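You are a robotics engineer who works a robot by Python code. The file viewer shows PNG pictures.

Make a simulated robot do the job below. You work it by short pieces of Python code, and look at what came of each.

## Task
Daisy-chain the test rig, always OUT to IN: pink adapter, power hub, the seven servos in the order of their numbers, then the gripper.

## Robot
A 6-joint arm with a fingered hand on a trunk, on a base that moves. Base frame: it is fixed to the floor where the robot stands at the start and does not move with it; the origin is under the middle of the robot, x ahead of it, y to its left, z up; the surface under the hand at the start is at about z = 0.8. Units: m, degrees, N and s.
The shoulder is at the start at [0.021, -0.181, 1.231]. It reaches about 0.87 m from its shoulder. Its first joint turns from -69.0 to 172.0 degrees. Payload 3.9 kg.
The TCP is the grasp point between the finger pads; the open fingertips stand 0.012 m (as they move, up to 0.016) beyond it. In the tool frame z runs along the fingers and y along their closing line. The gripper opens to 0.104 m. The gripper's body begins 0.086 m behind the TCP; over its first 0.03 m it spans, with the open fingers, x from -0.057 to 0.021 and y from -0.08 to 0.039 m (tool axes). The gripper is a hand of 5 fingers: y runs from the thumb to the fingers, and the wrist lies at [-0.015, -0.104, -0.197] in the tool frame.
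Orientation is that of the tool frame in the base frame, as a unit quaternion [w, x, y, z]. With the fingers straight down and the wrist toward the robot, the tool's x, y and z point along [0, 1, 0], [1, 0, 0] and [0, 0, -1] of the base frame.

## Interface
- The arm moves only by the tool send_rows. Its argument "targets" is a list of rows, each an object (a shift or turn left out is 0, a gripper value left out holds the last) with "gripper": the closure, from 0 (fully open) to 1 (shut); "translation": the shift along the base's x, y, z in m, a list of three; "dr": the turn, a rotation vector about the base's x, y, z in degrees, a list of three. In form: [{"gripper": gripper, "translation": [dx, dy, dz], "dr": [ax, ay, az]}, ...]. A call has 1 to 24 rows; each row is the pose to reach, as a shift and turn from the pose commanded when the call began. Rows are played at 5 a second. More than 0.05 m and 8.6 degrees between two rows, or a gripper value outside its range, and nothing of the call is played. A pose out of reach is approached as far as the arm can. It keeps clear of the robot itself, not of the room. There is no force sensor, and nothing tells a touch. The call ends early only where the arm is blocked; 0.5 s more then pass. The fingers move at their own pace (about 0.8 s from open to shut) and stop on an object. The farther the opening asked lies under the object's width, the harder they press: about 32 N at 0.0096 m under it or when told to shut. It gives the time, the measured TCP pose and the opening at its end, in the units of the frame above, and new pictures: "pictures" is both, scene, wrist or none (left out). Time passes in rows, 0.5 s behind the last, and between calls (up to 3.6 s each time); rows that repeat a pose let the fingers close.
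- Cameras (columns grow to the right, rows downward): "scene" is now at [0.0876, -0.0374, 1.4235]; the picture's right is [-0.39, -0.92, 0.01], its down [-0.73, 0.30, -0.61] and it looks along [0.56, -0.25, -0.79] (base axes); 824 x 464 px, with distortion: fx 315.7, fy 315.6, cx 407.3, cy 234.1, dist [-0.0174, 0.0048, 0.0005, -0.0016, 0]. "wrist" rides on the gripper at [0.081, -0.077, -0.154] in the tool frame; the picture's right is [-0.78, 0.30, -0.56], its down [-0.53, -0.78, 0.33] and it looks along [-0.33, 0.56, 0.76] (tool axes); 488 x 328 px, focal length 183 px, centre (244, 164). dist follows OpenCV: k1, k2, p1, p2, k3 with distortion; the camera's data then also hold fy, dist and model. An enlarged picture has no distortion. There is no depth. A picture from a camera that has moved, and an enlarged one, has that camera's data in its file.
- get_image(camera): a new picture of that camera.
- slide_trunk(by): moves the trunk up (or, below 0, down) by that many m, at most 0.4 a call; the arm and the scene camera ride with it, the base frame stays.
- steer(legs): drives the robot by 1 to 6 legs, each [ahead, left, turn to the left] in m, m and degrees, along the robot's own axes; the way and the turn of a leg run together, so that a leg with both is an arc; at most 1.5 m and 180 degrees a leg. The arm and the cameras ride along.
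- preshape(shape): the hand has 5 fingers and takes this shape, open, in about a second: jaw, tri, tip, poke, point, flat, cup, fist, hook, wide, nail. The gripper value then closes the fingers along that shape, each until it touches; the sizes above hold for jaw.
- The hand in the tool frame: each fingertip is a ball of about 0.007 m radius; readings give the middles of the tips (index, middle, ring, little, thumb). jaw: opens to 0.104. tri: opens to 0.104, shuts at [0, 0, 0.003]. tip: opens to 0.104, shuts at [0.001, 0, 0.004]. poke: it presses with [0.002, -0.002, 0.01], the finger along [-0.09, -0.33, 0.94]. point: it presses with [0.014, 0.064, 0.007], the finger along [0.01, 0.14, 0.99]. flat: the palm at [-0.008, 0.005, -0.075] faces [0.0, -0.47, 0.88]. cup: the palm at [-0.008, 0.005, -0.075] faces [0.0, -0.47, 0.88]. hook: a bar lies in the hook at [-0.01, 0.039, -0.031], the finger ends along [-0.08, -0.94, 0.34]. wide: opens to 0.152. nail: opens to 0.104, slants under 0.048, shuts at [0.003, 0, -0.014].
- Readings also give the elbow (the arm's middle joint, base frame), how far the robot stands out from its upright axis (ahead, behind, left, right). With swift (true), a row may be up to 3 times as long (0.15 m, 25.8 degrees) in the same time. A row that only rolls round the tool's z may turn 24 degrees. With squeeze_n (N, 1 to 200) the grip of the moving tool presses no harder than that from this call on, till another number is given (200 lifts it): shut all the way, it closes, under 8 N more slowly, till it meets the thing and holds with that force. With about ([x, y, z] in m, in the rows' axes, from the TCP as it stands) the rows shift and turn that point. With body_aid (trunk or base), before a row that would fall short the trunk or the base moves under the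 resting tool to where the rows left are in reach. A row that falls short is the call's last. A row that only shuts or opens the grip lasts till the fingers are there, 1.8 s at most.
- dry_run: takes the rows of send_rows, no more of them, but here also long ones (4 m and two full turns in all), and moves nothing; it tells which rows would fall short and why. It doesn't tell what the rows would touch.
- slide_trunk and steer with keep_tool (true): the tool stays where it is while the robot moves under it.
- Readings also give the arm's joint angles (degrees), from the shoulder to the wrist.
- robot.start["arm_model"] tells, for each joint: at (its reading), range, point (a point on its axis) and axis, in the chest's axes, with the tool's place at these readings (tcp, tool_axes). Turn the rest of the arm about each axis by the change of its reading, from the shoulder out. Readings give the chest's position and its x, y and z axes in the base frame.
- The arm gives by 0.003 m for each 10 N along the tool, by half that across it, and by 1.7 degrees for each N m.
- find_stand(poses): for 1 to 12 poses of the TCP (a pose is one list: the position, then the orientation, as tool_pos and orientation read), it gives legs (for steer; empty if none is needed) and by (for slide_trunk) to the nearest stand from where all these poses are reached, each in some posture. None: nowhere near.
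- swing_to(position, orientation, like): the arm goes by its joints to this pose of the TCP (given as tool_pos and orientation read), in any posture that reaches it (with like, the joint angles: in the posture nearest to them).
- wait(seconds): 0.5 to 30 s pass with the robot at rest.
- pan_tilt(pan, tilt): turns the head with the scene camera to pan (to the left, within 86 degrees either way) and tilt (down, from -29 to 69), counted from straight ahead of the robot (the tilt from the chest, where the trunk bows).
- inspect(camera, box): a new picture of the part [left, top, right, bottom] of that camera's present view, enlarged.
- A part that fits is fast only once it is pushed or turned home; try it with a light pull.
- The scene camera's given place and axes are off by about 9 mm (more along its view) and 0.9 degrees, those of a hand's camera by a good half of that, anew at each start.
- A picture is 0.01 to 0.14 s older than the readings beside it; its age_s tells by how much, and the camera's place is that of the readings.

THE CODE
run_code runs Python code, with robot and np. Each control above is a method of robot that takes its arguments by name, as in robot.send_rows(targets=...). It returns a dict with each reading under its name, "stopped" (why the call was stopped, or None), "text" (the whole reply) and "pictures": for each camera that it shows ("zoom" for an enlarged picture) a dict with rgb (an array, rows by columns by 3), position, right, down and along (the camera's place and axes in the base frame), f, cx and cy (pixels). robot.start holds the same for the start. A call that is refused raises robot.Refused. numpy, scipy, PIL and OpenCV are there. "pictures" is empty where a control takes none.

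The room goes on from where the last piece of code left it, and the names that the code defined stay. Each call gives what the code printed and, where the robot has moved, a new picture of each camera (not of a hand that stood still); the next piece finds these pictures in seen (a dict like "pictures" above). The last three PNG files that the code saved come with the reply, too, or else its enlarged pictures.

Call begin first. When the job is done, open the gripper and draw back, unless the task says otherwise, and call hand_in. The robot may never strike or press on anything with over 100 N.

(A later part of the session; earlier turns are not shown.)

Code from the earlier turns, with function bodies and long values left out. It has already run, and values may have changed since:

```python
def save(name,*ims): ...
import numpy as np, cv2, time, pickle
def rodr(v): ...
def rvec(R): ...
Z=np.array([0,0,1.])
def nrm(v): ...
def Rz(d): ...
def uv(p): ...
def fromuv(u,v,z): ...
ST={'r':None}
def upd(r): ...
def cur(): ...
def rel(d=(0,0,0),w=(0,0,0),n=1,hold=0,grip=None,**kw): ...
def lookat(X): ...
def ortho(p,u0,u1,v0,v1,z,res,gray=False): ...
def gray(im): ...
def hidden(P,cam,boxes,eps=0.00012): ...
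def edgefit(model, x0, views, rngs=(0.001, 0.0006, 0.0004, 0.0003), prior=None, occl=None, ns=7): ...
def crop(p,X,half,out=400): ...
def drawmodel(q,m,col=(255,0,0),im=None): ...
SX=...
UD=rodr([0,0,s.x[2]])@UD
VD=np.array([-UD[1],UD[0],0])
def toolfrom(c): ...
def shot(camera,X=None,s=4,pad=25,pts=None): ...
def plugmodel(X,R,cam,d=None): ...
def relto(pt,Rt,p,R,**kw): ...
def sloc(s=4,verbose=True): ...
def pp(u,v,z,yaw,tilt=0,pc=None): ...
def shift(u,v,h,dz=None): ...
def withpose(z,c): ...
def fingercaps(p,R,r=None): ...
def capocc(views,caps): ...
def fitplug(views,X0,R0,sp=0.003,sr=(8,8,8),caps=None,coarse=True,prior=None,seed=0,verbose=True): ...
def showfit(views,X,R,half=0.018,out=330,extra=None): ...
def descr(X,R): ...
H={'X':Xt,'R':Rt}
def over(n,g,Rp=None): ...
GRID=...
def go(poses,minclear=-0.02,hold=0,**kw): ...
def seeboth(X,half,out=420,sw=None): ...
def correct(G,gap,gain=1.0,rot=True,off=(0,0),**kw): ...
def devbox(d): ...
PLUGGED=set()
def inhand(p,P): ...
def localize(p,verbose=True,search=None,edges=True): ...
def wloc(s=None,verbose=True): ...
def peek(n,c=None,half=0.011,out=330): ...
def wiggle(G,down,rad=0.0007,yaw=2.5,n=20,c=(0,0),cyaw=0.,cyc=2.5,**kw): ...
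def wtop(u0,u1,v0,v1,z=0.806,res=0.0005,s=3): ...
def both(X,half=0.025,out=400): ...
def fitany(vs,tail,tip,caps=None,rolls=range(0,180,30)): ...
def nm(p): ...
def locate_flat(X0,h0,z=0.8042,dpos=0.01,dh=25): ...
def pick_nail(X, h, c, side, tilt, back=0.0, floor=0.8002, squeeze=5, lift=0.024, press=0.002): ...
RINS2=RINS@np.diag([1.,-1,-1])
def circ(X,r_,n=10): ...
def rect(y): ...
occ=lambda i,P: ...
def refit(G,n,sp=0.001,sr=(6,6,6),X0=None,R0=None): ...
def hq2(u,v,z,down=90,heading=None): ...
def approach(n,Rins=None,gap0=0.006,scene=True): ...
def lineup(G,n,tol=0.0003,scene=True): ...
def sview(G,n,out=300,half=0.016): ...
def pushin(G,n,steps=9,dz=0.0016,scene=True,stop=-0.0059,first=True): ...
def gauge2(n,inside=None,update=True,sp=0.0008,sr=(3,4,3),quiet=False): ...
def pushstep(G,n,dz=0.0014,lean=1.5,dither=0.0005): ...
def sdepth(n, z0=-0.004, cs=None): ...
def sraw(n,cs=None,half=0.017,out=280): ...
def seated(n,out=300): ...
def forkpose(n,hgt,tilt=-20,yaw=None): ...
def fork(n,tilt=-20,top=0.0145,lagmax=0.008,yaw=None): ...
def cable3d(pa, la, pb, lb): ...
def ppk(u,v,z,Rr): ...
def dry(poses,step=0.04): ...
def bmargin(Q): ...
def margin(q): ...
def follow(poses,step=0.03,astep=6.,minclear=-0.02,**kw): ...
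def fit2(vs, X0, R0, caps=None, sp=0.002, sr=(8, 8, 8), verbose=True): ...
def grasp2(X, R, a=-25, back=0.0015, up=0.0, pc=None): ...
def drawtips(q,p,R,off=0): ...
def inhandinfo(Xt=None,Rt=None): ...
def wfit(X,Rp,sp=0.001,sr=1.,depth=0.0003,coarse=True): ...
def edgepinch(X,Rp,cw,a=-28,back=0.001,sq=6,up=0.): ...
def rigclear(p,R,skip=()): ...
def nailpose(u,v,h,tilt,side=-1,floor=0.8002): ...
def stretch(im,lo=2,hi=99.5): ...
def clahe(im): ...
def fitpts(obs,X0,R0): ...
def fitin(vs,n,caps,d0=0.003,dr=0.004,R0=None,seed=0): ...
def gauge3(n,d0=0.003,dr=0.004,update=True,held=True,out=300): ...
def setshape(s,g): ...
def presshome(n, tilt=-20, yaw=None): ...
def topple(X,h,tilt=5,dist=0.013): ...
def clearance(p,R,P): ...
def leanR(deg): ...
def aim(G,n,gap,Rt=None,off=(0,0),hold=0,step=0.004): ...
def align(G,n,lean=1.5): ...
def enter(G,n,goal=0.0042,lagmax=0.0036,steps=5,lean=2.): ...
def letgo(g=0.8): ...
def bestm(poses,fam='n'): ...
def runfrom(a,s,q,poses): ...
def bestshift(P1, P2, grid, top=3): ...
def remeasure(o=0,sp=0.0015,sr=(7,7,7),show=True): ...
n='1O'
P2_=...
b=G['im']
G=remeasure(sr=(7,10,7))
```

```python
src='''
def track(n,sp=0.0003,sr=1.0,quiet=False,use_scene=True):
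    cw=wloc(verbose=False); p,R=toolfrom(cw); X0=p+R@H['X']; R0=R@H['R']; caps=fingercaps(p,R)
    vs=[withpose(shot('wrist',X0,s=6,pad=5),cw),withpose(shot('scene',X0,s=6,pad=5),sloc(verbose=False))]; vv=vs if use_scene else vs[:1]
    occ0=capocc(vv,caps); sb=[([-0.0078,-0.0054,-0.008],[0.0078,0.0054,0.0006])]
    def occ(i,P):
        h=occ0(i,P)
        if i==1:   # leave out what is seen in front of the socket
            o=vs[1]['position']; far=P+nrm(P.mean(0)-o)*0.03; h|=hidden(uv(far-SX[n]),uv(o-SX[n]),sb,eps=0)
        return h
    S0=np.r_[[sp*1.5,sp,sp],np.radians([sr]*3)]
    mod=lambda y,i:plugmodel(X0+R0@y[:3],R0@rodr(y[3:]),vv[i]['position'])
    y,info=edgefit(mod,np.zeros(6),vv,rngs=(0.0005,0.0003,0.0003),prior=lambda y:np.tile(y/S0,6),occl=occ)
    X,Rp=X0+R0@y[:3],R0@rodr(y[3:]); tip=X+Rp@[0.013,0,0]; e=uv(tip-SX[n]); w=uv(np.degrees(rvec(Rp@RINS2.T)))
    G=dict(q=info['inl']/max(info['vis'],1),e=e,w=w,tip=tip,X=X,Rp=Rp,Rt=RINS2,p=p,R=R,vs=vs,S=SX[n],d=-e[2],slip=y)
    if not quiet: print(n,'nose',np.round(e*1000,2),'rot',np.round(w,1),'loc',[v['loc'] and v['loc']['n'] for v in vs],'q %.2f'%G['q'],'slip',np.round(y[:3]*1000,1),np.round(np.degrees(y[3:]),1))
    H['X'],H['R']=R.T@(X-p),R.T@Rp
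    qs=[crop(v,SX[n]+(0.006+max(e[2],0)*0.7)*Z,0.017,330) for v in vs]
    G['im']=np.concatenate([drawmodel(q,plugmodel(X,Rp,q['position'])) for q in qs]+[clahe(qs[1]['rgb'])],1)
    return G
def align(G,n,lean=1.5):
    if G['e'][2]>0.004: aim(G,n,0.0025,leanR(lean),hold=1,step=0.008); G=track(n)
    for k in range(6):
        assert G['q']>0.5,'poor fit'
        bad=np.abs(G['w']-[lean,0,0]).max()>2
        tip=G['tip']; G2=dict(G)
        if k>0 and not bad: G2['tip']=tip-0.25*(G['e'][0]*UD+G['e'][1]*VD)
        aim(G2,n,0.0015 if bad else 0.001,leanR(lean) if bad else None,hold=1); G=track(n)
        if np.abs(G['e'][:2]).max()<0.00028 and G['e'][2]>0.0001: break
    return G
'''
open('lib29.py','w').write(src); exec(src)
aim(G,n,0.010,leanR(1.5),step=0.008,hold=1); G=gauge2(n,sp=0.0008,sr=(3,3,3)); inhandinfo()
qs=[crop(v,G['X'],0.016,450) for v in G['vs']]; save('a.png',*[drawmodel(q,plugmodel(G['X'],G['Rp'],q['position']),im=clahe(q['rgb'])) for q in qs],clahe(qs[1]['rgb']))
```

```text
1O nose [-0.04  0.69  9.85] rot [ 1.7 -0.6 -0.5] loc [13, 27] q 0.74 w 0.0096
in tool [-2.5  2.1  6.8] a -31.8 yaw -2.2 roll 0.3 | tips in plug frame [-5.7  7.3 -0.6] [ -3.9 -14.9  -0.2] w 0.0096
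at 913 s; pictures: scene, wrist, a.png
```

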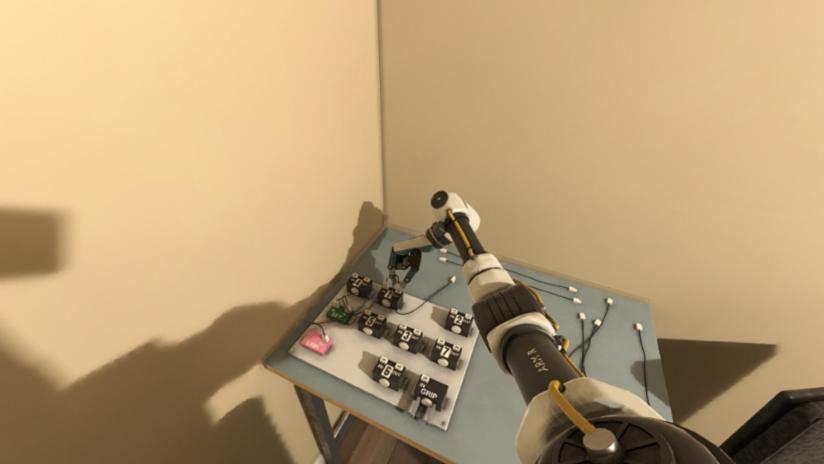

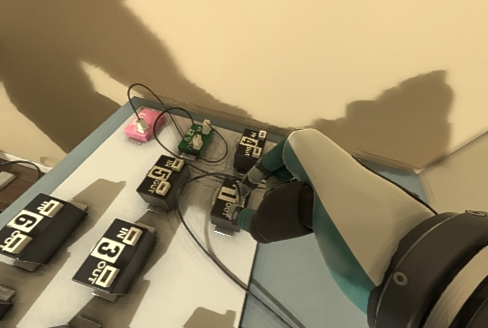

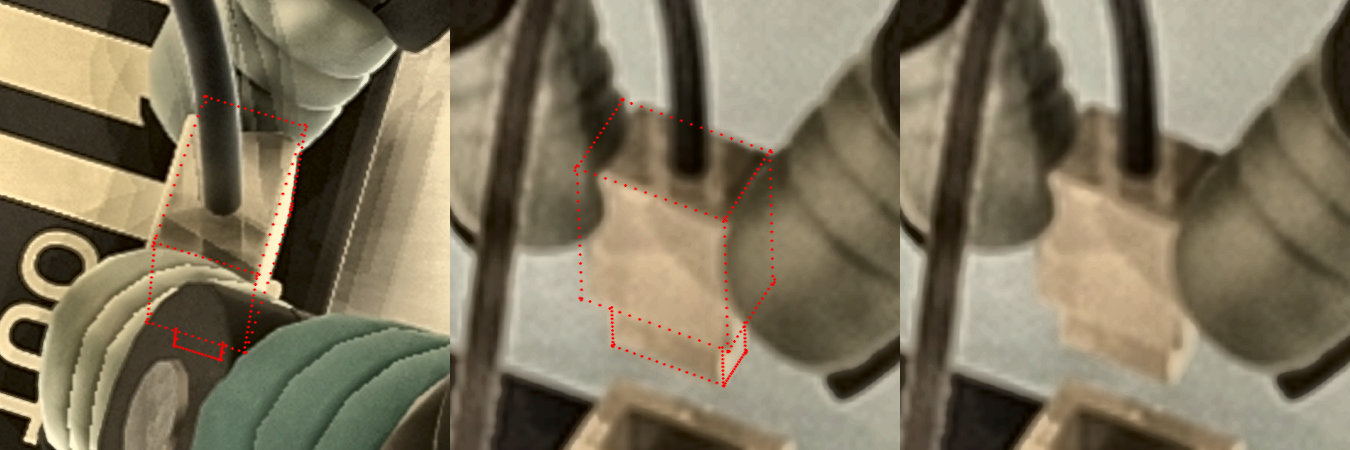

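```python
G=align(G,n); inhandinfo(); save('a.png',G['im'])
```

```text
1O nose [-0.52 -0.63  2.29] rot [ 1.5 -0.1 -0.5] loc [11, 27] q 0.74 slip [-0.1 -0.  -0. ] [0.1 0.  0. ]
1O nose [ 0.51 -0.21  2.11] rot [ 1.4 -0.2 -0.6] loc [11, 27] q 0.77 slip [-0. -0. -0.] [0.  0.1 0. ]
1O nose [0.79 0.22 0.72] rot [ 1.8 -0.1 -0.6] loc [11, 27] q 0.68 slip [-0.1 -0.   0.1] [ 0.1 -0.5  0. ]
1O nose [-0.09  0.09  0.01] rot [ 2.  -0.2 -0.8] loc [11, 27] q 0.56 slip [ 0.4  0.  -0. ] [ 0.2 -0.1 -0. ]
1O nose [-0.4  -0.16  2.36] rot [ 1.7 -0.1 -1. ] loc [11, 27] q 0.69 slip [-1.  -0.  -0.2] [0.2 0.2 0.1]
1O nose [0.05 0.32 0.8 ] rot [ 2.2 -0.1 -1.3] loc [11, 27] q 0.56 slip [-0.1  0.1  0.1] [ 0.3 -0.4  0.1]
1O nose [-0.01  0.32  0.78] rot [ 2.4 -0.  -1.3] loc [11, 27] q 0.59 slip [-0.  0.  0.] [ 0.  -0.2 -0. ]
in tool [-1.9  2.2  6.2] a -32.6 yaw -2.1 roll -0.5 | tips in plug frame [-4.   8.7 -1.2] [ -4.3 -14.    0.3] w 0.0113
at 918 s; pictures: scene, wrist, a.png
```

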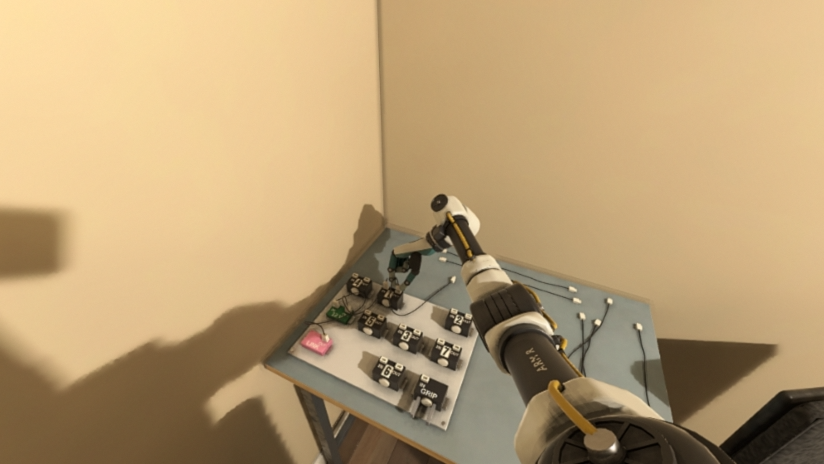

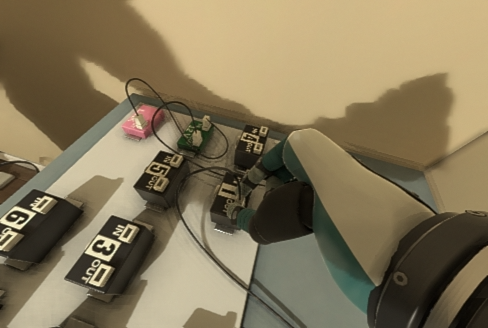

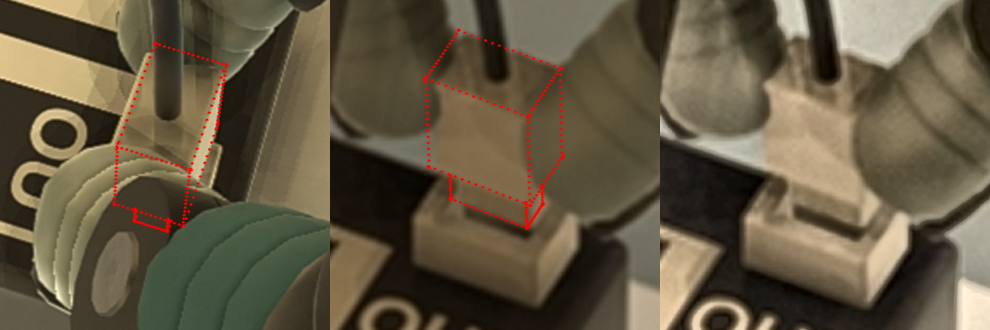

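```python
src='''
def enter(G,n,goal=0.0038,lagmax=0.0036,steps=4,lean=2.):
    ims=[sview(G,n,260)]; assert np.abs(G['e'][:2]).max()<0.00045
    dz=G['e'][2]+0.0014; z0=G['p'][2]; d=-G['e'][0]*UD-G['e'][1]*VD
    upd(robot.send_rows(targets=[{'translation':(d-k*dz*Z).tolist()} for k in (0.15,0.55,1.0)]))
    G=track(n,sp=0.0005,sr=1.5); H['lag']=dz-(z0-G['p'][2]); print('   lag %.1f'%(H['lag']*1000)); ims.append(sview(G,n,260))
    for k in range(steps):
        w=np.radians(G['w']-[lean,0,0]); z0=G['p'][2]; dz=0.0015
        rel(np.clip(0.008*w[0],-0.0005,0.0005)*VD-dz*Z,n=2)
        G=gauge3(n,d0=max(G['d'],0)+0.001,dr=0.003) if G['d']>0.0008 else track(n,sp=0.0005,sr=2)
        H['lag']+=dz-(z0-G['p'][2]); print('   lag %.1f'%(H['lag']*1000)); ims.append(sview(G,n,260))
        if G['d']<0.0006: print('AT RIM'); break
        if G['d']>goal or H['lag']>lagmax or np.abs(G['w']).max()>7: break
    G['seq']=np.concatenate([clahe(i) for i in ims[-6:]],1); return G
def letgo(g=0.8,side=0.):
    rel(max(H['lag']-0.0003,0)*Z,n=2); r=rel(side*UD,grip=g,hold=3); rel(0.03*Z+0.015*VD,n=5,hold=0)
'''
open('lib30.py','w').write(src); exec(src)
G=enter(G,n,goal=0.0036); save('a.png',G['seq']); save('b.png',G['im'])
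```

```text
1O nose [ 0.19  0.37 -0.16] rot [ 2.2 -0.  -1.5] loc [11, 27] q 0.63 slip [ 0.3  0.1 -0.1] [0.2 0.1 0.1]
   lag 1.5
1O nose [-0.51  0.28 -1.43] rot [ 3.5 -0.1 -1.6] loc [11, 27] q 0.63 slip [-0.5 -0.2 -0. ] [ 0.1 -1.2 -0.1]
   lag 1.2
1O depth 2.6 rot [-1.9  1.4 -0.6] q 0.59 w 0.0089 pinch [ 2.9 -0.7 14.8]
   lag 2.5
1O depth 3.6 rot [-1.   0.3  1.1] q 0.51 w 0.0089 pinch [ 3.1 -1.5 13.3]
   lag 2.6
1O depth 4.6 rot [0.1 0.3 2.7] q 0.51 w 0.0091 pinch [ 2.9 -2.1 12.6]
   lag 3.4
at 922 s; pictures: scene, wrist, a.png, b.png
```

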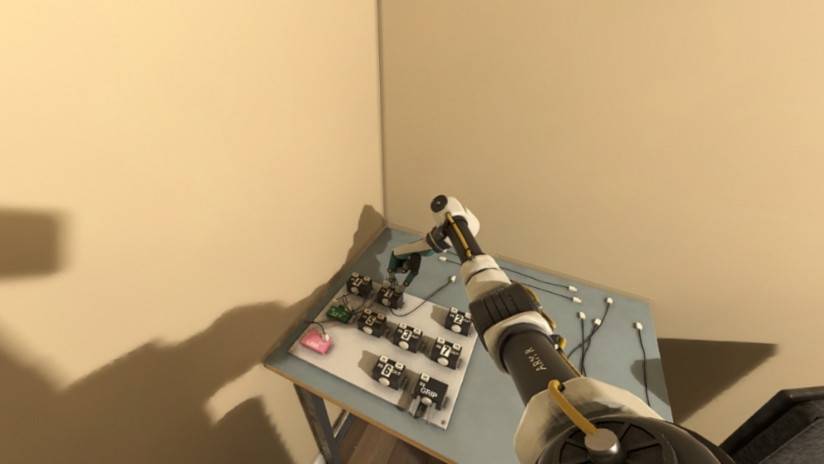

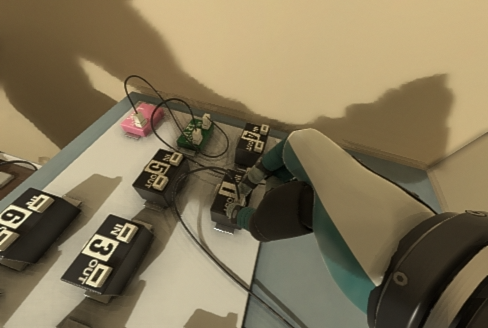

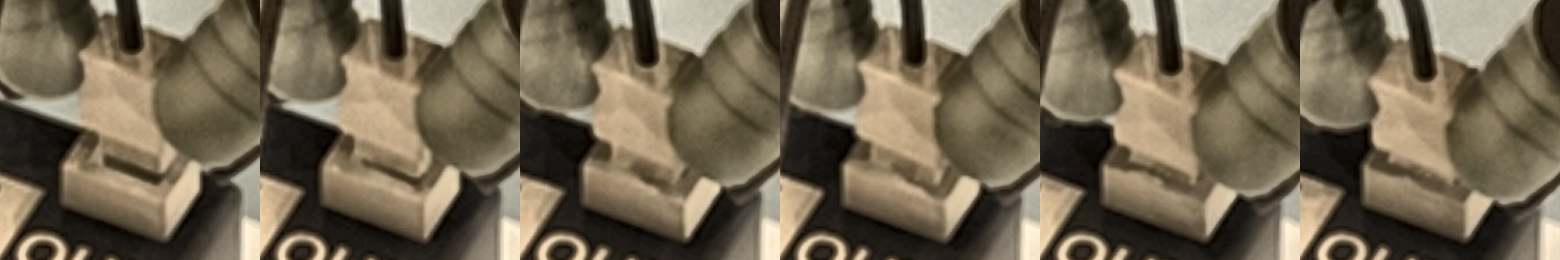

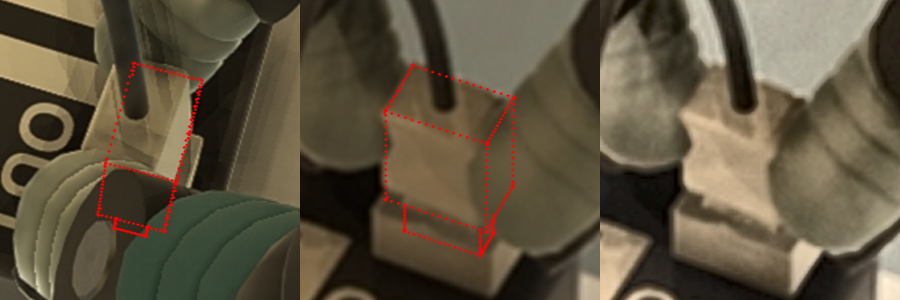

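```python
rel(0.0022*VD-0.0004*UD,n=2,hold=1); G=gauge3(n,d0=0.004,dr=0.003,out=400); save('a.png',G['im'])
```

```text
1O depth 2.8 rot [-4.9 -0.3 -1.4] q 0.65 w 0.0110 pinch [ 1.2  0.3 12.2]
at 923 s; pictures: scene, wrist, a.png
```

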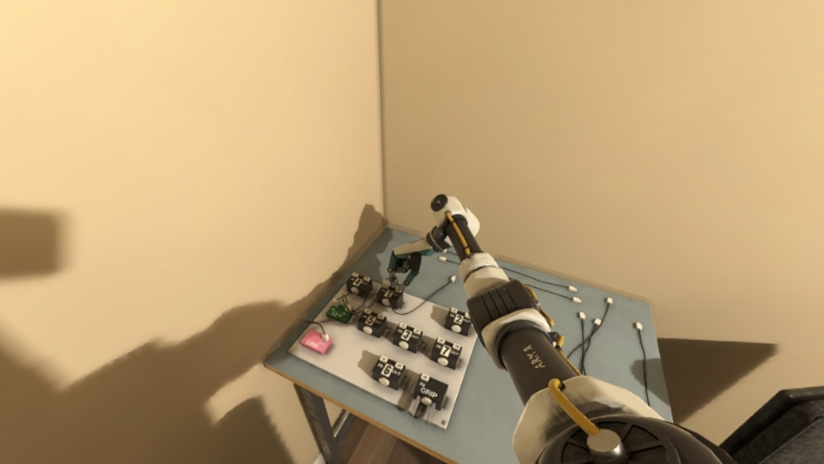

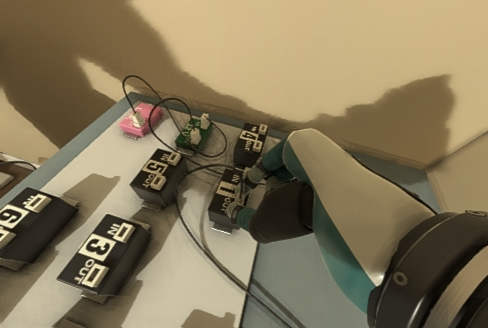

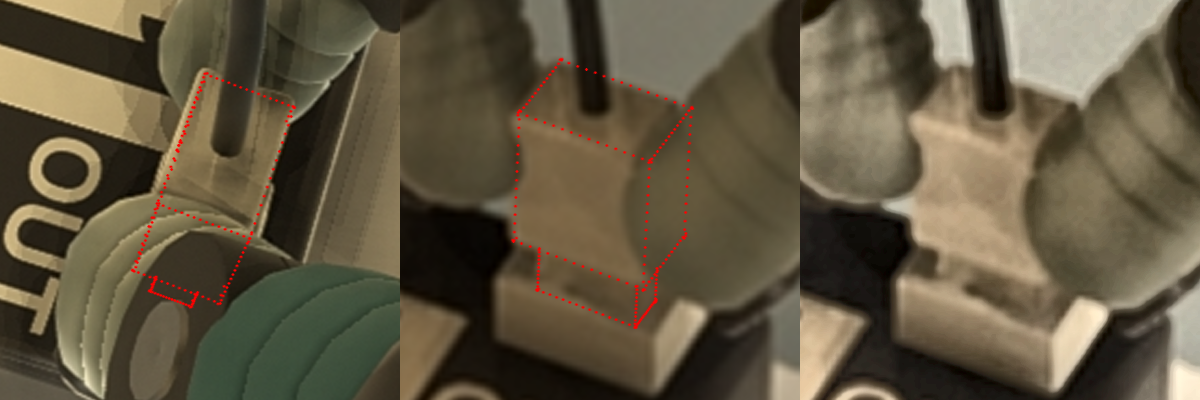

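```python
z0=G['p'][2]; rel(-0.0011*VD-0.0012*Z,n=2,hold=1); G=gauge3(n,d0=0.0035,dr=0.003,out=400); H['lag']+=0.0012-(z0-G['p'][2])-0.0004; print(H['lag']); save('a.png',G['im'])
```

```text
1O depth 3.5 rot [-3.4  0.4  0.3] q 0.65 w 0.0109 pinch [ 1.6 -0.7 11.7]
0.0037043706377603166
at 924 s; pictures: scene, wrist, a.png
```

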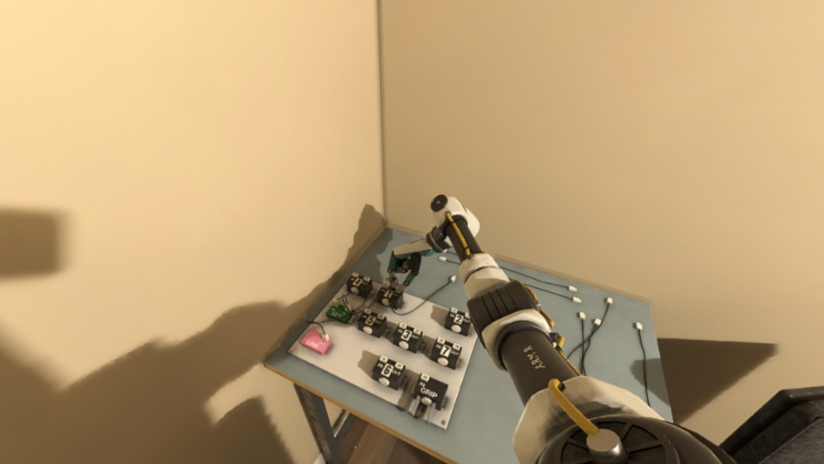

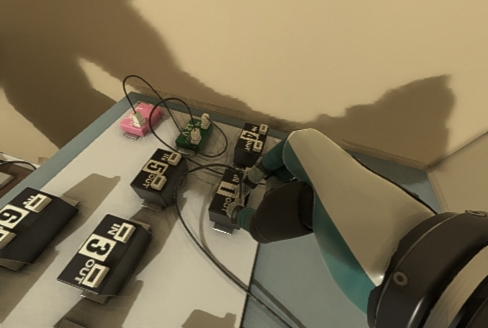

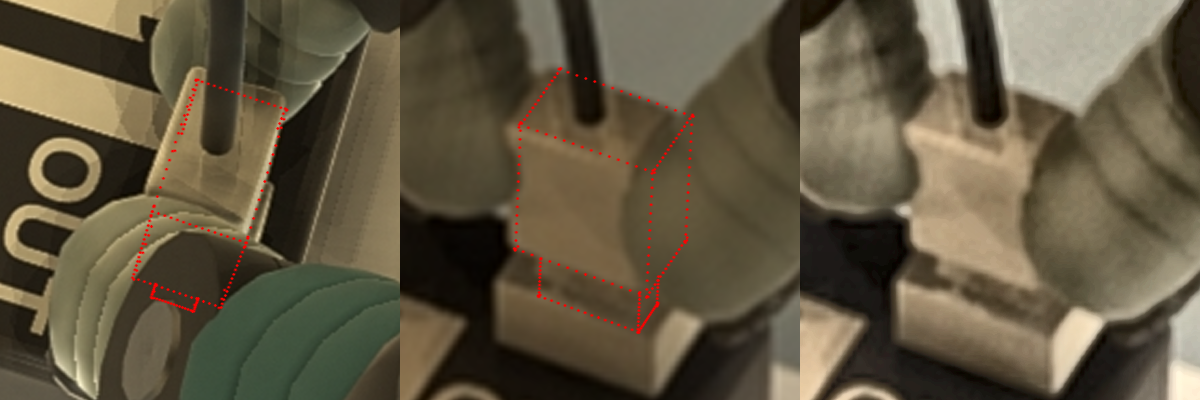

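```python
H['lag']=0.003; letgo(0.83,0.001); G=gauge3(n,d0=0.0033,held=False); save('a.png',G['im'])
if G['d']>0.002 and G['q']>0.55:
    pt,Rt=forkpose(n,0.075,-15); follow([(pt+0.02*VD,Rt)]); setshape('nail',0.78); save('b.png',presshome(n,-15))
```

```text
1O depth 3.1 rot [-1.3  2.2 -1.5] q 0.71 w 0.0193 pinch [ 2.5 14.9 39.8]
fork [-0.7 -0.5 20.2] 0.0039
    [ 0.  3. 16.] lag 3.5 0.0046
    [ 0.4  3.5 16.6] lag 7.1 0.005
1O depth 4.4 rot [-4.   5.3  1.5] q 0.81 w 0.0226 pinch [ 1.6 25.2 54.1]
at 943 s; pictures: scene, wrist, a.png, b.png
```

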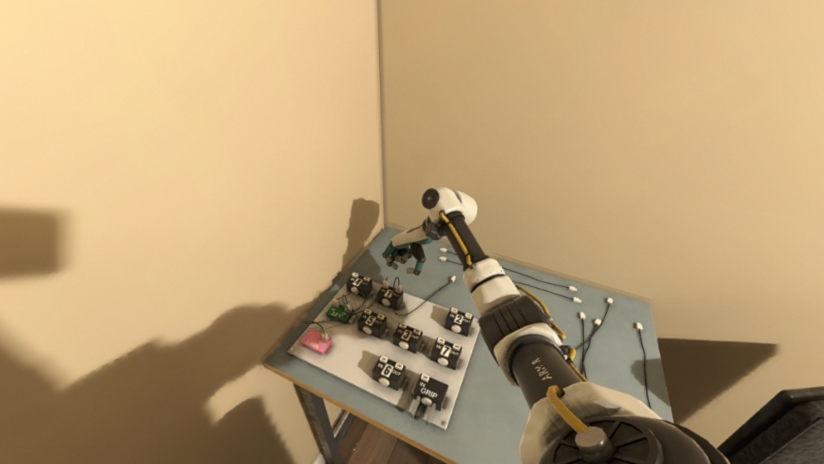

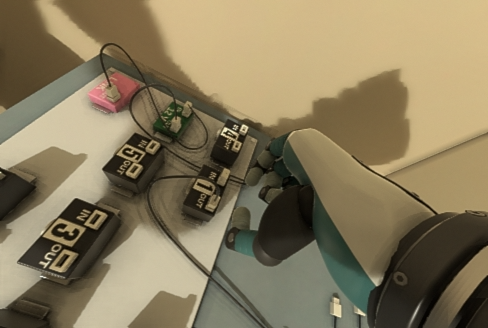

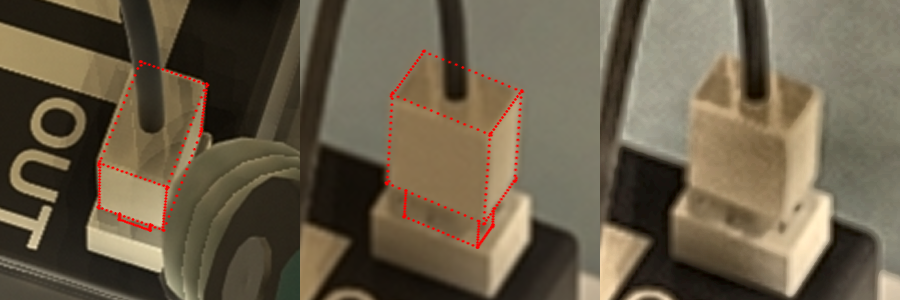

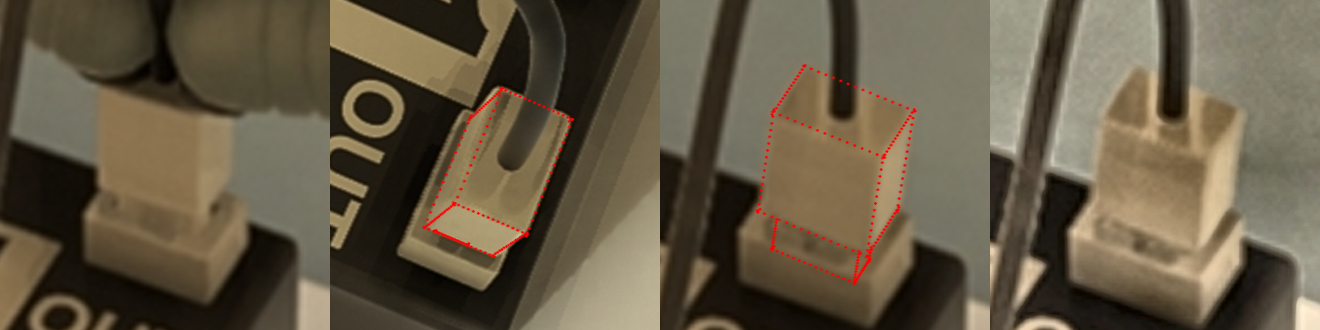

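```python
src='''
def nailc(n):
    c=wloc(verbose=False); p,R=toolfrom(c); f=np.array(ST['r']['fingertips']); return uv(p+R@((f[0]+f[4])/2+[0,0,0.0075])-SX[n])
def fork(n,tilt=-20,top=0.0145,lagmax=0.008,yaw=None,start=0.0195,at=(0,0)):
    pt,Rt=forkpose(n,start,tilt,yaw); c=wloc(verbose=False); p,R=toolfrom(c); relto(pt+at[0]*UD+at[1]*VD,Rt,p,R,step=0.01,hold=1)
    r=rel(grip=0.975,hold=4,squeeze_n=5); e=nailc(n); print('fork',np.round(e*1000,1),r['grip_width']); cmd=e[2]; lat=np.zeros(3); ims=[]
    for k in range(10):
        t=np.array(at)*max(0,1-k/3); d=np.clip(0.8*(t[0]-e[0]),-0.0015,0.0015)*UD+np.clip(0.8*(t[1]-e[1]),-0.0015,0.0015)*VD; lat+=d; dz=0.002
        r=rel(d-dz*Z,n=2,hold=0); cmd-=dz; e=nailc(n); lag=e[2]-cmd; print('   ',np.round(e*1000,1),'lag %.1f'%(lag*1000),r['grip_width'])
        if lag>lagmax-0.001 and e[2]<top or lag>lagmax+0.001: break
    ims.append(sraw(n,sloc(verbose=False))['rgb'])
    rel((lag+0.001)*Z-0.7*lat,n=3); rel(grip=0.78,hold=2); return np.concatenate(ims,1)
def presshome(n,tilt=-20,yaw=None,**kw):
    pt,Rt=forkpose(n,0.03,tilt,yaw); back=-nrm(Rt[:,0]*[1,1,0])
    follow([(pt+0.014*back+0.015*Z,Rt),(pt+0.014*back-0.004*Z,Rt)],minclear=-0.04)
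    im=fork(n,tilt,yaw=yaw,**kw); rel(0.03*Z+0.02*back,n=4,hold=1); PLUGGED.add(n)
    G=gauge3(n,d0=0.0055,dr=0.003,held=False,out=330); return np.concatenate([cv2.resize(im,(330,330)),G['im']],1)
'''
open('lib31.py','w').write(src); exec(src)
save('b.png',presshome(n,-15,start=0.018,at=(0.001,0.001)))
```

```text
fork [ 0.1  0.7 18.4] 0.0027
    [ 0.2  1.6 16.2] lag -0.2 0.0032
    [ 0.5  0.8 16.4] lag 2.0 0.0035
    [ 0.9  1.2 15.9] lag 3.5 0.0034
    [ 1.5  1.1 15.5] lag 5.1 0.004
    [ 0.8  0.6 15.3] lag 6.9 0.0044
    [ 0.6  0.2 14.5] lag 8.1 0.0045
1O depth 6.1 rot [-1.8 -1.1  1.9] q 0.79 w 0.0230 pinch [-0.1 23.1 54.2]
at 956 s; pictures: scene, wrist, b.png
```

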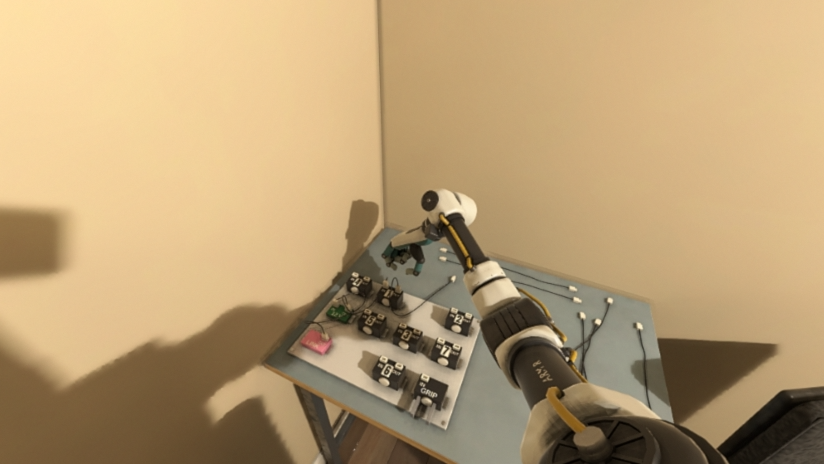

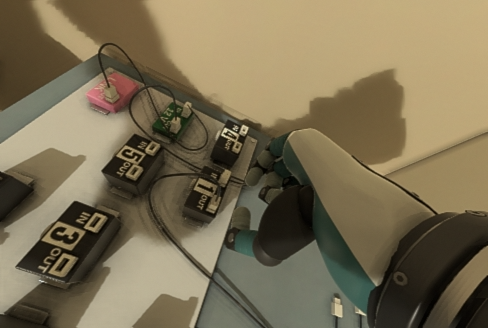

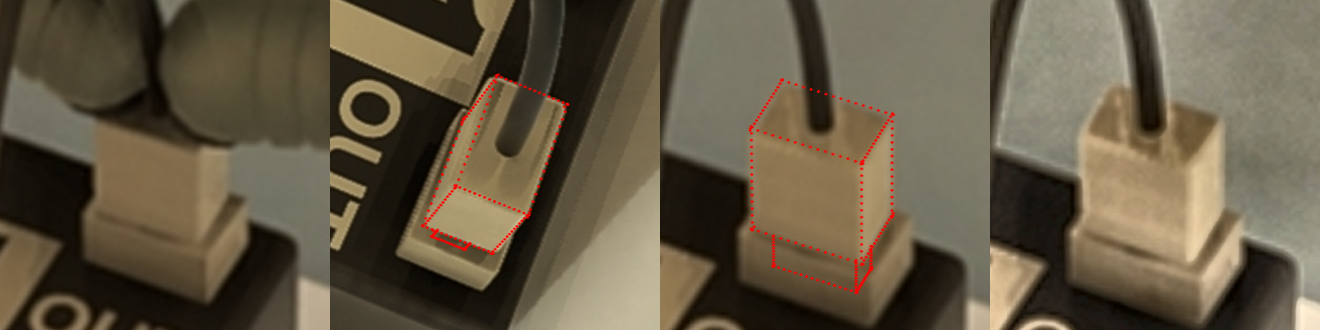

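```python
save('b.png',presshome(n,-15,start=0.017,at=(0,-0.0005),lagmax=0.0105,top=0.0142))
```

```text
fork [-1.4 -1.5 18.2] 0.0036
    [-0.1  0.1 15.4] lag -0.8 0.0023
    [ 0.5  0.2 14.8] lag 0.6 0.0029
    [ 0.8 -0.3 14.2] lag 2.0 0.0032
    [ 0.6  0.1 14.6] lag 4.4 0.0042
    [ 0.2  0.9 13.6] lag 5.4 0.0046
    [ 0.1  1.  13.3] lag 7.1 0.0045
    [ 0.5  0.3 14.2] lag 10.0 0.0048
    [ 0.8  1.1 13.4] lag 11.2 0.0053
1O depth 6.0 rot [-0.4 -0.6  1.7] q 0.78 w 0.0229 pinch [-0.9 21.4 51.7]
at 969 s; pictures: scene, wrist, b.png
```

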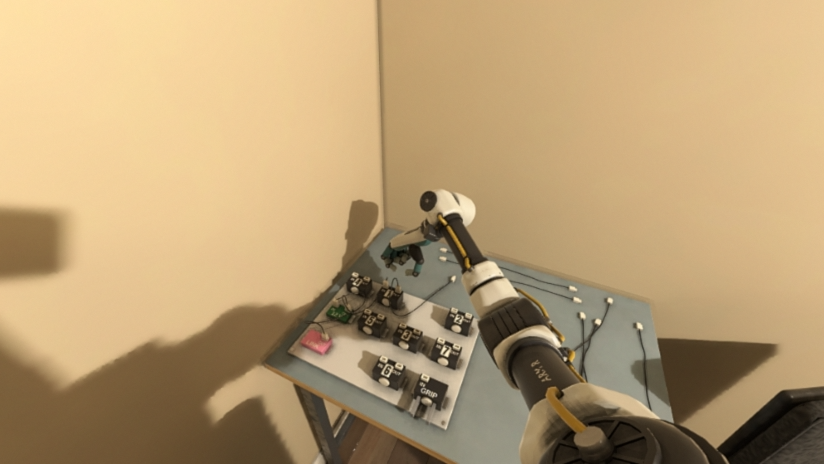

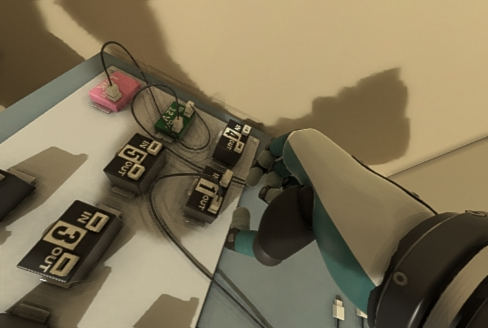

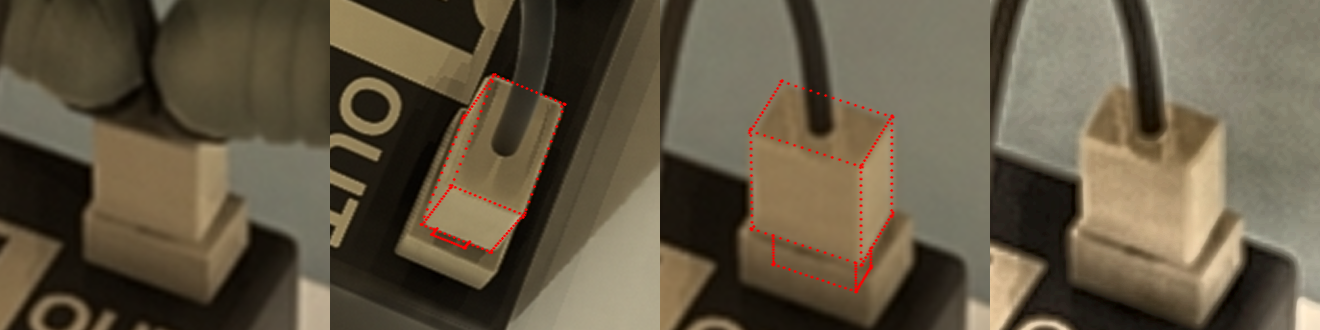

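```python
src='''
def findfree(u,v,half=0.04):
    X=fromuv(u,v,0.805); cw=wloc(verbose=False); z=withpose(shot('wrist',X,s=4,pad=5),cw); im=ortho(z,u-half,u+half,v-half,v+half,0.806,0.0002)
    g=gray(im); bg=np.median(g); m=(g>bg*1.22+6)&(im[...,0].astype(int)>im[...,2].astype(int)+12); m=cv2.morphologyEx(m.astype(np.uint8),cv2.MORPH_OPEN,np.ones((7,7),np.uint8))
    nl,lab,st,ce=cv2.connectedComponentsWithStats(m); k=[i for i in range(1,nl) if 1200<st[i,4]<12000]
    if not k: return None,im
    i=min(k,key=lambda i:np.hypot(*(ce[i]-half/0.0002))); return fromuv(u-half+ce[i][0]*0.0002,v+half-ce[i][1]*0.0002,0.805),im
def posefree(X0,floor=0.8002,scene=True):
    vs,cr,cw=both(X0,0.02,300); vv=vs if scene else vs[:1]; caps=fingercaps(*toolfrom(cw)); res=[]
    for roll,z in ((0,floor+0.004),(90,floor+0.0058)):
        for h in range(0,360,45):
            X,R,info=fitplug(vv,np.r_[X0[:2],z],Rz(h)@rodr([np.radians(roll),0,0]),sp=(0.002,0.002,0.0003) if roll==0 else (0.002,0.0003,0.002),sr=(1.5,1.5,18) if roll==0 else (1.5,18,1.5),caps=caps,verbose=False)
            res.append((info['inl']/max(info['vis'],1)-0.3*(info['med'] or 1),roll,X,R,info))
    res.sort(key=lambda x:-x[0]); sc,roll,X,R,info=res[0]; print(descr(X,R),info,'next',[round(r_[0],2) for r_ in res[:4]])
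    return X,float(np.degrees(np.arctan2(R[1,0],R[0,0]))),roll,cw,np.concatenate([showfit(vs,X,R,0.02,300),cr[0]['rgb']],1)
'''
open('lib32.py','w').write(src); exec(src)
go([pp(-0.18,0.58,0.94,169,-5),pp(-0.1,0.67,0.90,160,5)],hold=2)
m,tv=wtop(-0.3,0.05,0.42,0.8,res=0.0007); save('a.png',tv)
```

```text
route [('move', 0, 8, 33)] end q [32, 50, 0, 63, 63, -69, -42] (0.078, 'index-1I')
at 971 s; pictures: scene, wrist, a.png
```

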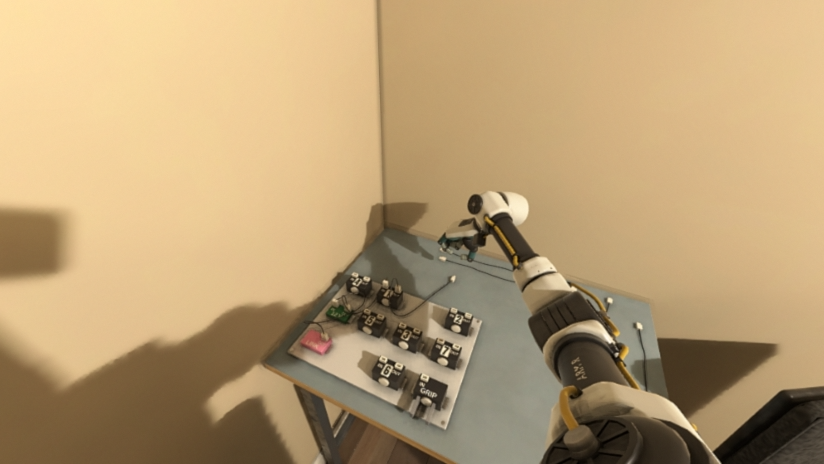

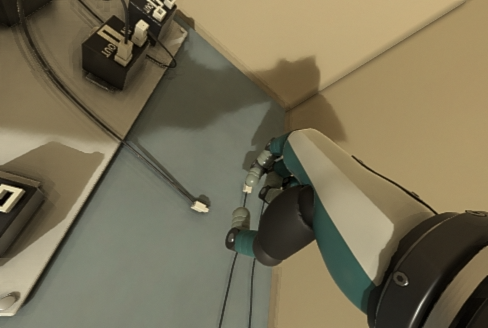

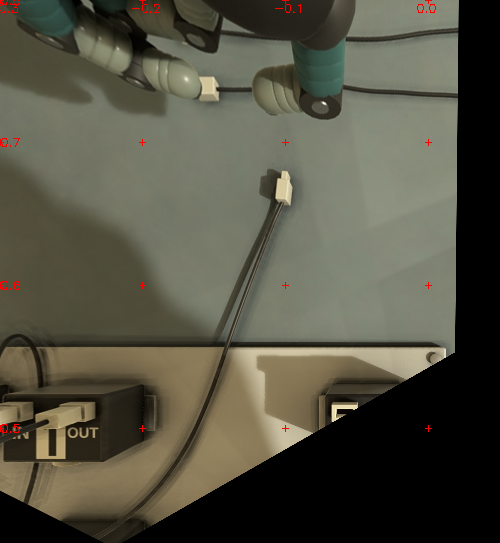

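```python
src='''
def relay(X,h,c,u,v,h2,onside,side=-1,floor=0.8002,floor2=0.8002,via=0.014):
    e=0.002 if onside else 0.; y0=h+180 if side<0 else h; y1=h2+180 if side<0 else h2; a=uv(X)
    if np.linalg.norm(cur()[0]-pp(a[0],a[1],floor+0.05,y0,5)[0])>0.06: go([pp(a[0],a[1],floor+0.055,y0,5)],tail=[pp(a[0],a[1],floor+0.008,y0,5),pp(u,v,floor2+0.008,y1,5)],hold=1); c=wloc(verbose=False)
    im=pick_nail(X,h,c,side,5,floor=floor+e,press=0.0 if onside else 0.0015,lift=via)
    assert ST['r']['grip_width']>0.001
    follow([pp(u,v,floor2+0.0077+e+via,y1,5)],step=0.015,minclear=-0.03); c=wloc(verbose=False); p,R=toolfrom(c)
    relto(*pp(u,v,floor2+0.0077+e,y1,5),p,R,step=0.006,hold=1); rel(grip=0.76,hold=3); rel(0.03*Z,n=3,hold=1,grip=0.78)
    return im
def onside(X0,h,floor=0.8002):
    cw=wloc(verbose=False); z=withpose(shot('wrist',X0,s=6,pad=5),cw)
    X,R,info=fitplug([z],np.r_[X0[:2],floor+0.0057],Rz(h)@rodr([np.pi/2,0,0]),sp=(0.003,0.0002,0.003),sr=(3,10,3),caps=fingercaps(*toolfrom(cw)),verbose=False); print(descr(X,R),info)
    return X,float(np.degrees(np.arctan2(R[1,0],R[0,0]))),showfit([z],X,R,0.02,300),cw
'''
open('lib33.py','w').write(src); exec(src)
for t in [(-0.1,0.665,-48),(-0.11,0.665,-45),(-0.09,0.66,-52)]: print(t,rigclear(*nailpose(*t,47)))
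X,h,im,c=onside(fromuv(-0.101,0.666,0.806),-13)
a=relay(X,h,c,-0.113,0.675,-46,True)
X,h,im2,c=onside(fromuv(-0.113,0.675,0.806),-46); b=topple(X,h)
X,h,im3,c=locate_flat(X+0.012*Rz(h-90)[:,0],h); print(rigclear(*nailpose(*uv(X)[:2],h,47))); save('a.png',im,im2,b,im3)
```

```text
(-0.1, 0.665, -48) (0.008, 'cam-board')
(-0.11, 0.665, -45) (0.008, 'cam-board')
(-0.09, 0.66, -52) (0.008, 'cam-board')
plug uv [-101.5  665.8  805.9] heading -18.1 pitchdown -1.6 roll 87.0 {'n': 91, 'vis': 96, 'inl': 78, 'med': 0.2}
down: read-target [0.2 1.3 1. ]
width [0.0032] 0.0032 [0.0045, 0.0065, -0.0132] [0.0016, -0.0127, -0.0144]
plug uv [-113.1  672.7  806. ] heading -43.3 pitchdown 0.7 roll 88.8 {'n': 73, 'vis': 96, 'inl': 57, 'med': 0.26}
plug [-101.   666.4  804.2] heading -40.7 {'n': 90, 'vis': 97, 'inl': 77, 'med': 0.33}
(0.008, 'cam-board')
at 987 s; pictures: scene, wrist, a.png
```

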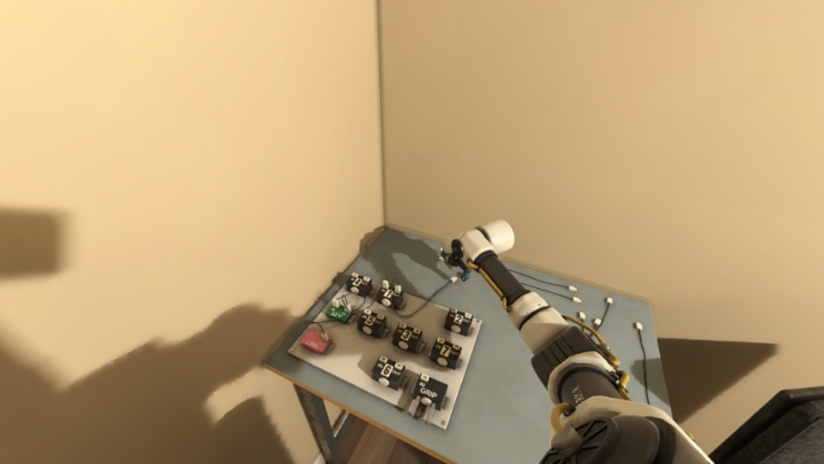

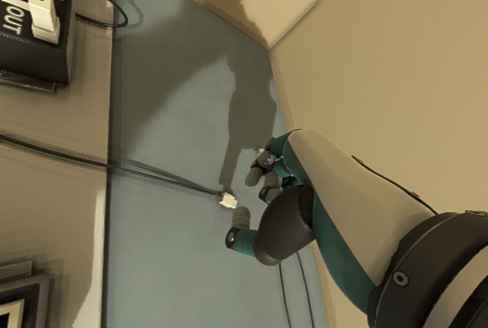

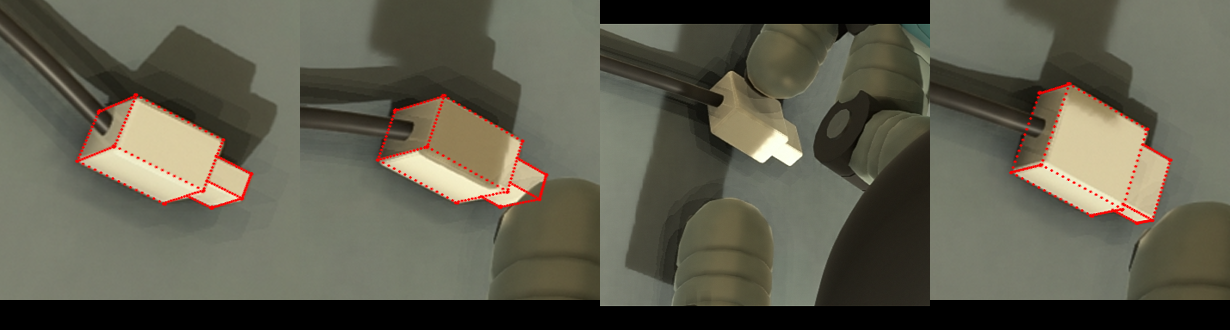

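```python
src='''
def slantpick(X,h,tilt=47,floor=0.8002,back=0.003,up=0.89):
    u_,v_=uv(X)[:2]; PG=nailpose(u_,v_,h,tilt,floor=floor); cl=rigclear(*PG); print(cl); assert cl[0]>0.003
    go([pp(u_,v_,up,h+180,10),(PG[0]+0.07*Z,PG[1])],tail=[PG],endm=22,m0=14,hold=2,minclear=0.0)
    X,h,im,c=locate_flat(X,h,z=floor+0.004,dpos=0.004,dh=8); a=pick_nail(X,h,c,-1,tilt,back=back,floor=floor)
    return np.concatenate([im,a],1)
'''
open('lib34.py','w').write(src); exec(src)
a=slantpick(X,h); save('a.png',a); n='2I'
H['X']=np.array([0.0037,-0.0025,-0.0075]); H['R']=rodr([0,np.radians(-45),0])@np.array([[0,0,-1.],[0,1,0],[1,0,0]])
W=[(cur()[0]+0.06*Z,cur()[1]),pp(-0.09,0.62,0.93,155,10)]
bestshift(W,[over(n,0.03,RINS2),over(n,-0.004,RINS2)],[g for g in GRID if g[3]<0.05],6)
```

```text
(0.008, 'cam-board')
route [('move', 0, 4, 18), ('shift', (0.08, -0.08, 50.0, 0.01)), ('move', 4, 8, 18)] end q [19, 26, 0, 64, -21, -41, -3] (0.008, 'cam-board')
stand (0.081, -0.08, 51.6) 0.011 tool moved mm [0. 0. 0.] J [17.2, 43.8, 0.0, 82.2, 24.5, -60.5, -7.5]
plug [-100.4  668.9  804.2] heading -40.8 {'n': 78, 'vis': 91, 'inl': 66, 'med': 0.31}
down: read-target [-0.4  0.7  0.3]
width [0.0082] 0.0064 [0.0046, 0.0103, -0.0122] [0.0035, -0.0138, -0.0153]
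first 41 (0.24, -0.04, 60.0, -0.08) shift 35 after 26 end 26 [31, 55, 0, 68, 104, -89, -16]
first 41 (0.2, -0.04, 60.0, 0.01) shift 42 after 26 end 26 [27, 49, 0, 53, 99, -89, -32]
first 41 (0.16, -0.04, 60.0, 0.01) shift 25 after 22 end 29 [17, 55, 0, 59, 109, -86, -32]
first 41 (0.12, -0.04, 50.0, -0.08) shift 35 after 23 end 23 [25, 57, 0, 76, 110, -92, -19]
first 41 (0.24, -0.04, 60.0, 0.01) shift 43 after 23 end 23 [38, 43, 0, 43, 89, -91, -34]
first 41 (0.08, -0.04, 50.0, 0.01) shift 39 after 21 end 21 [22, 50, 0, 61, 102, -94, -34]
at 994 s; pictures: scene, wrist, a.png
```

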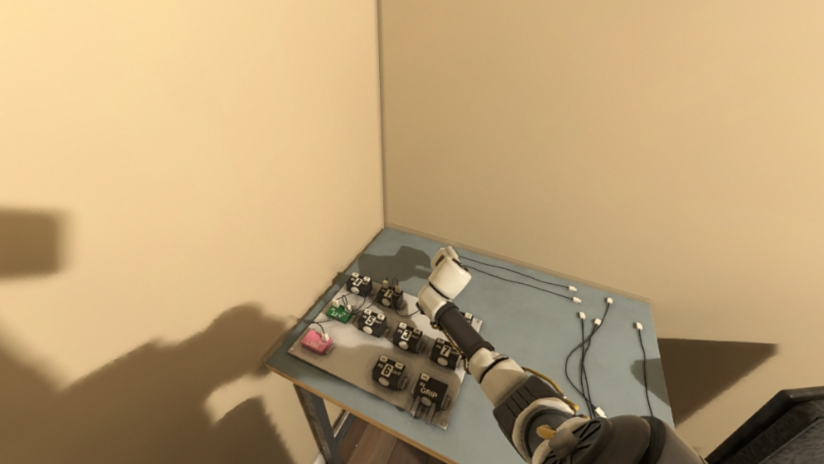

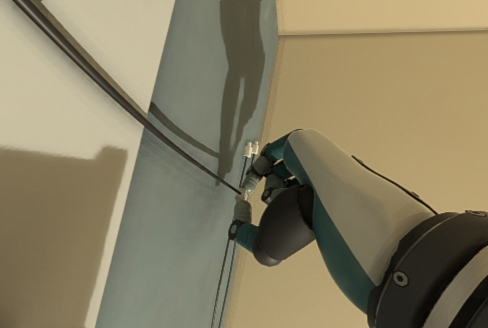

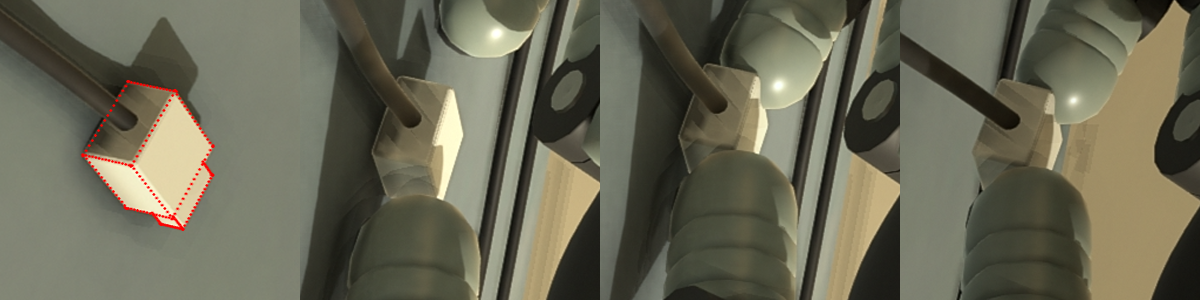

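```python
follow(W,minclear=0.0); shift(0.14,-0.04,55,-0.08)
follow([pp(-0.075,0.56,0.93,169,-25),over(n,0.022,RINS2)],hold=2); lookat(SX[n]-0.08*UD-0.05*VD)
G=remeasure(); save('a.png',G['im']); save('b.png',*[c['rgb'] for c in seeboth(SX[n]+0.02*Z-0.01*VD,0.09,500)])
```

```text
stand (0.136, -0.043, 55.1) -0.048 tool moved mm [0.4 0.3 0.3] J [1.8, 76.5, 0.0, 106.1, 61.9, -55.1, 6.8]
{'n': 115, 'vis': 123, 'inl': 99, 'med': 0.16}
in tool [ 5.4  0.2 -8.1] a -44.7 yaw -0.5 roll -4.4 | tips in plug frame [-1.8  9.1  4.1] [ -3.4 -12.1   7.5] w 0.0064
at 1005 s; pictures: scene, wrist, a.png, b.png
```

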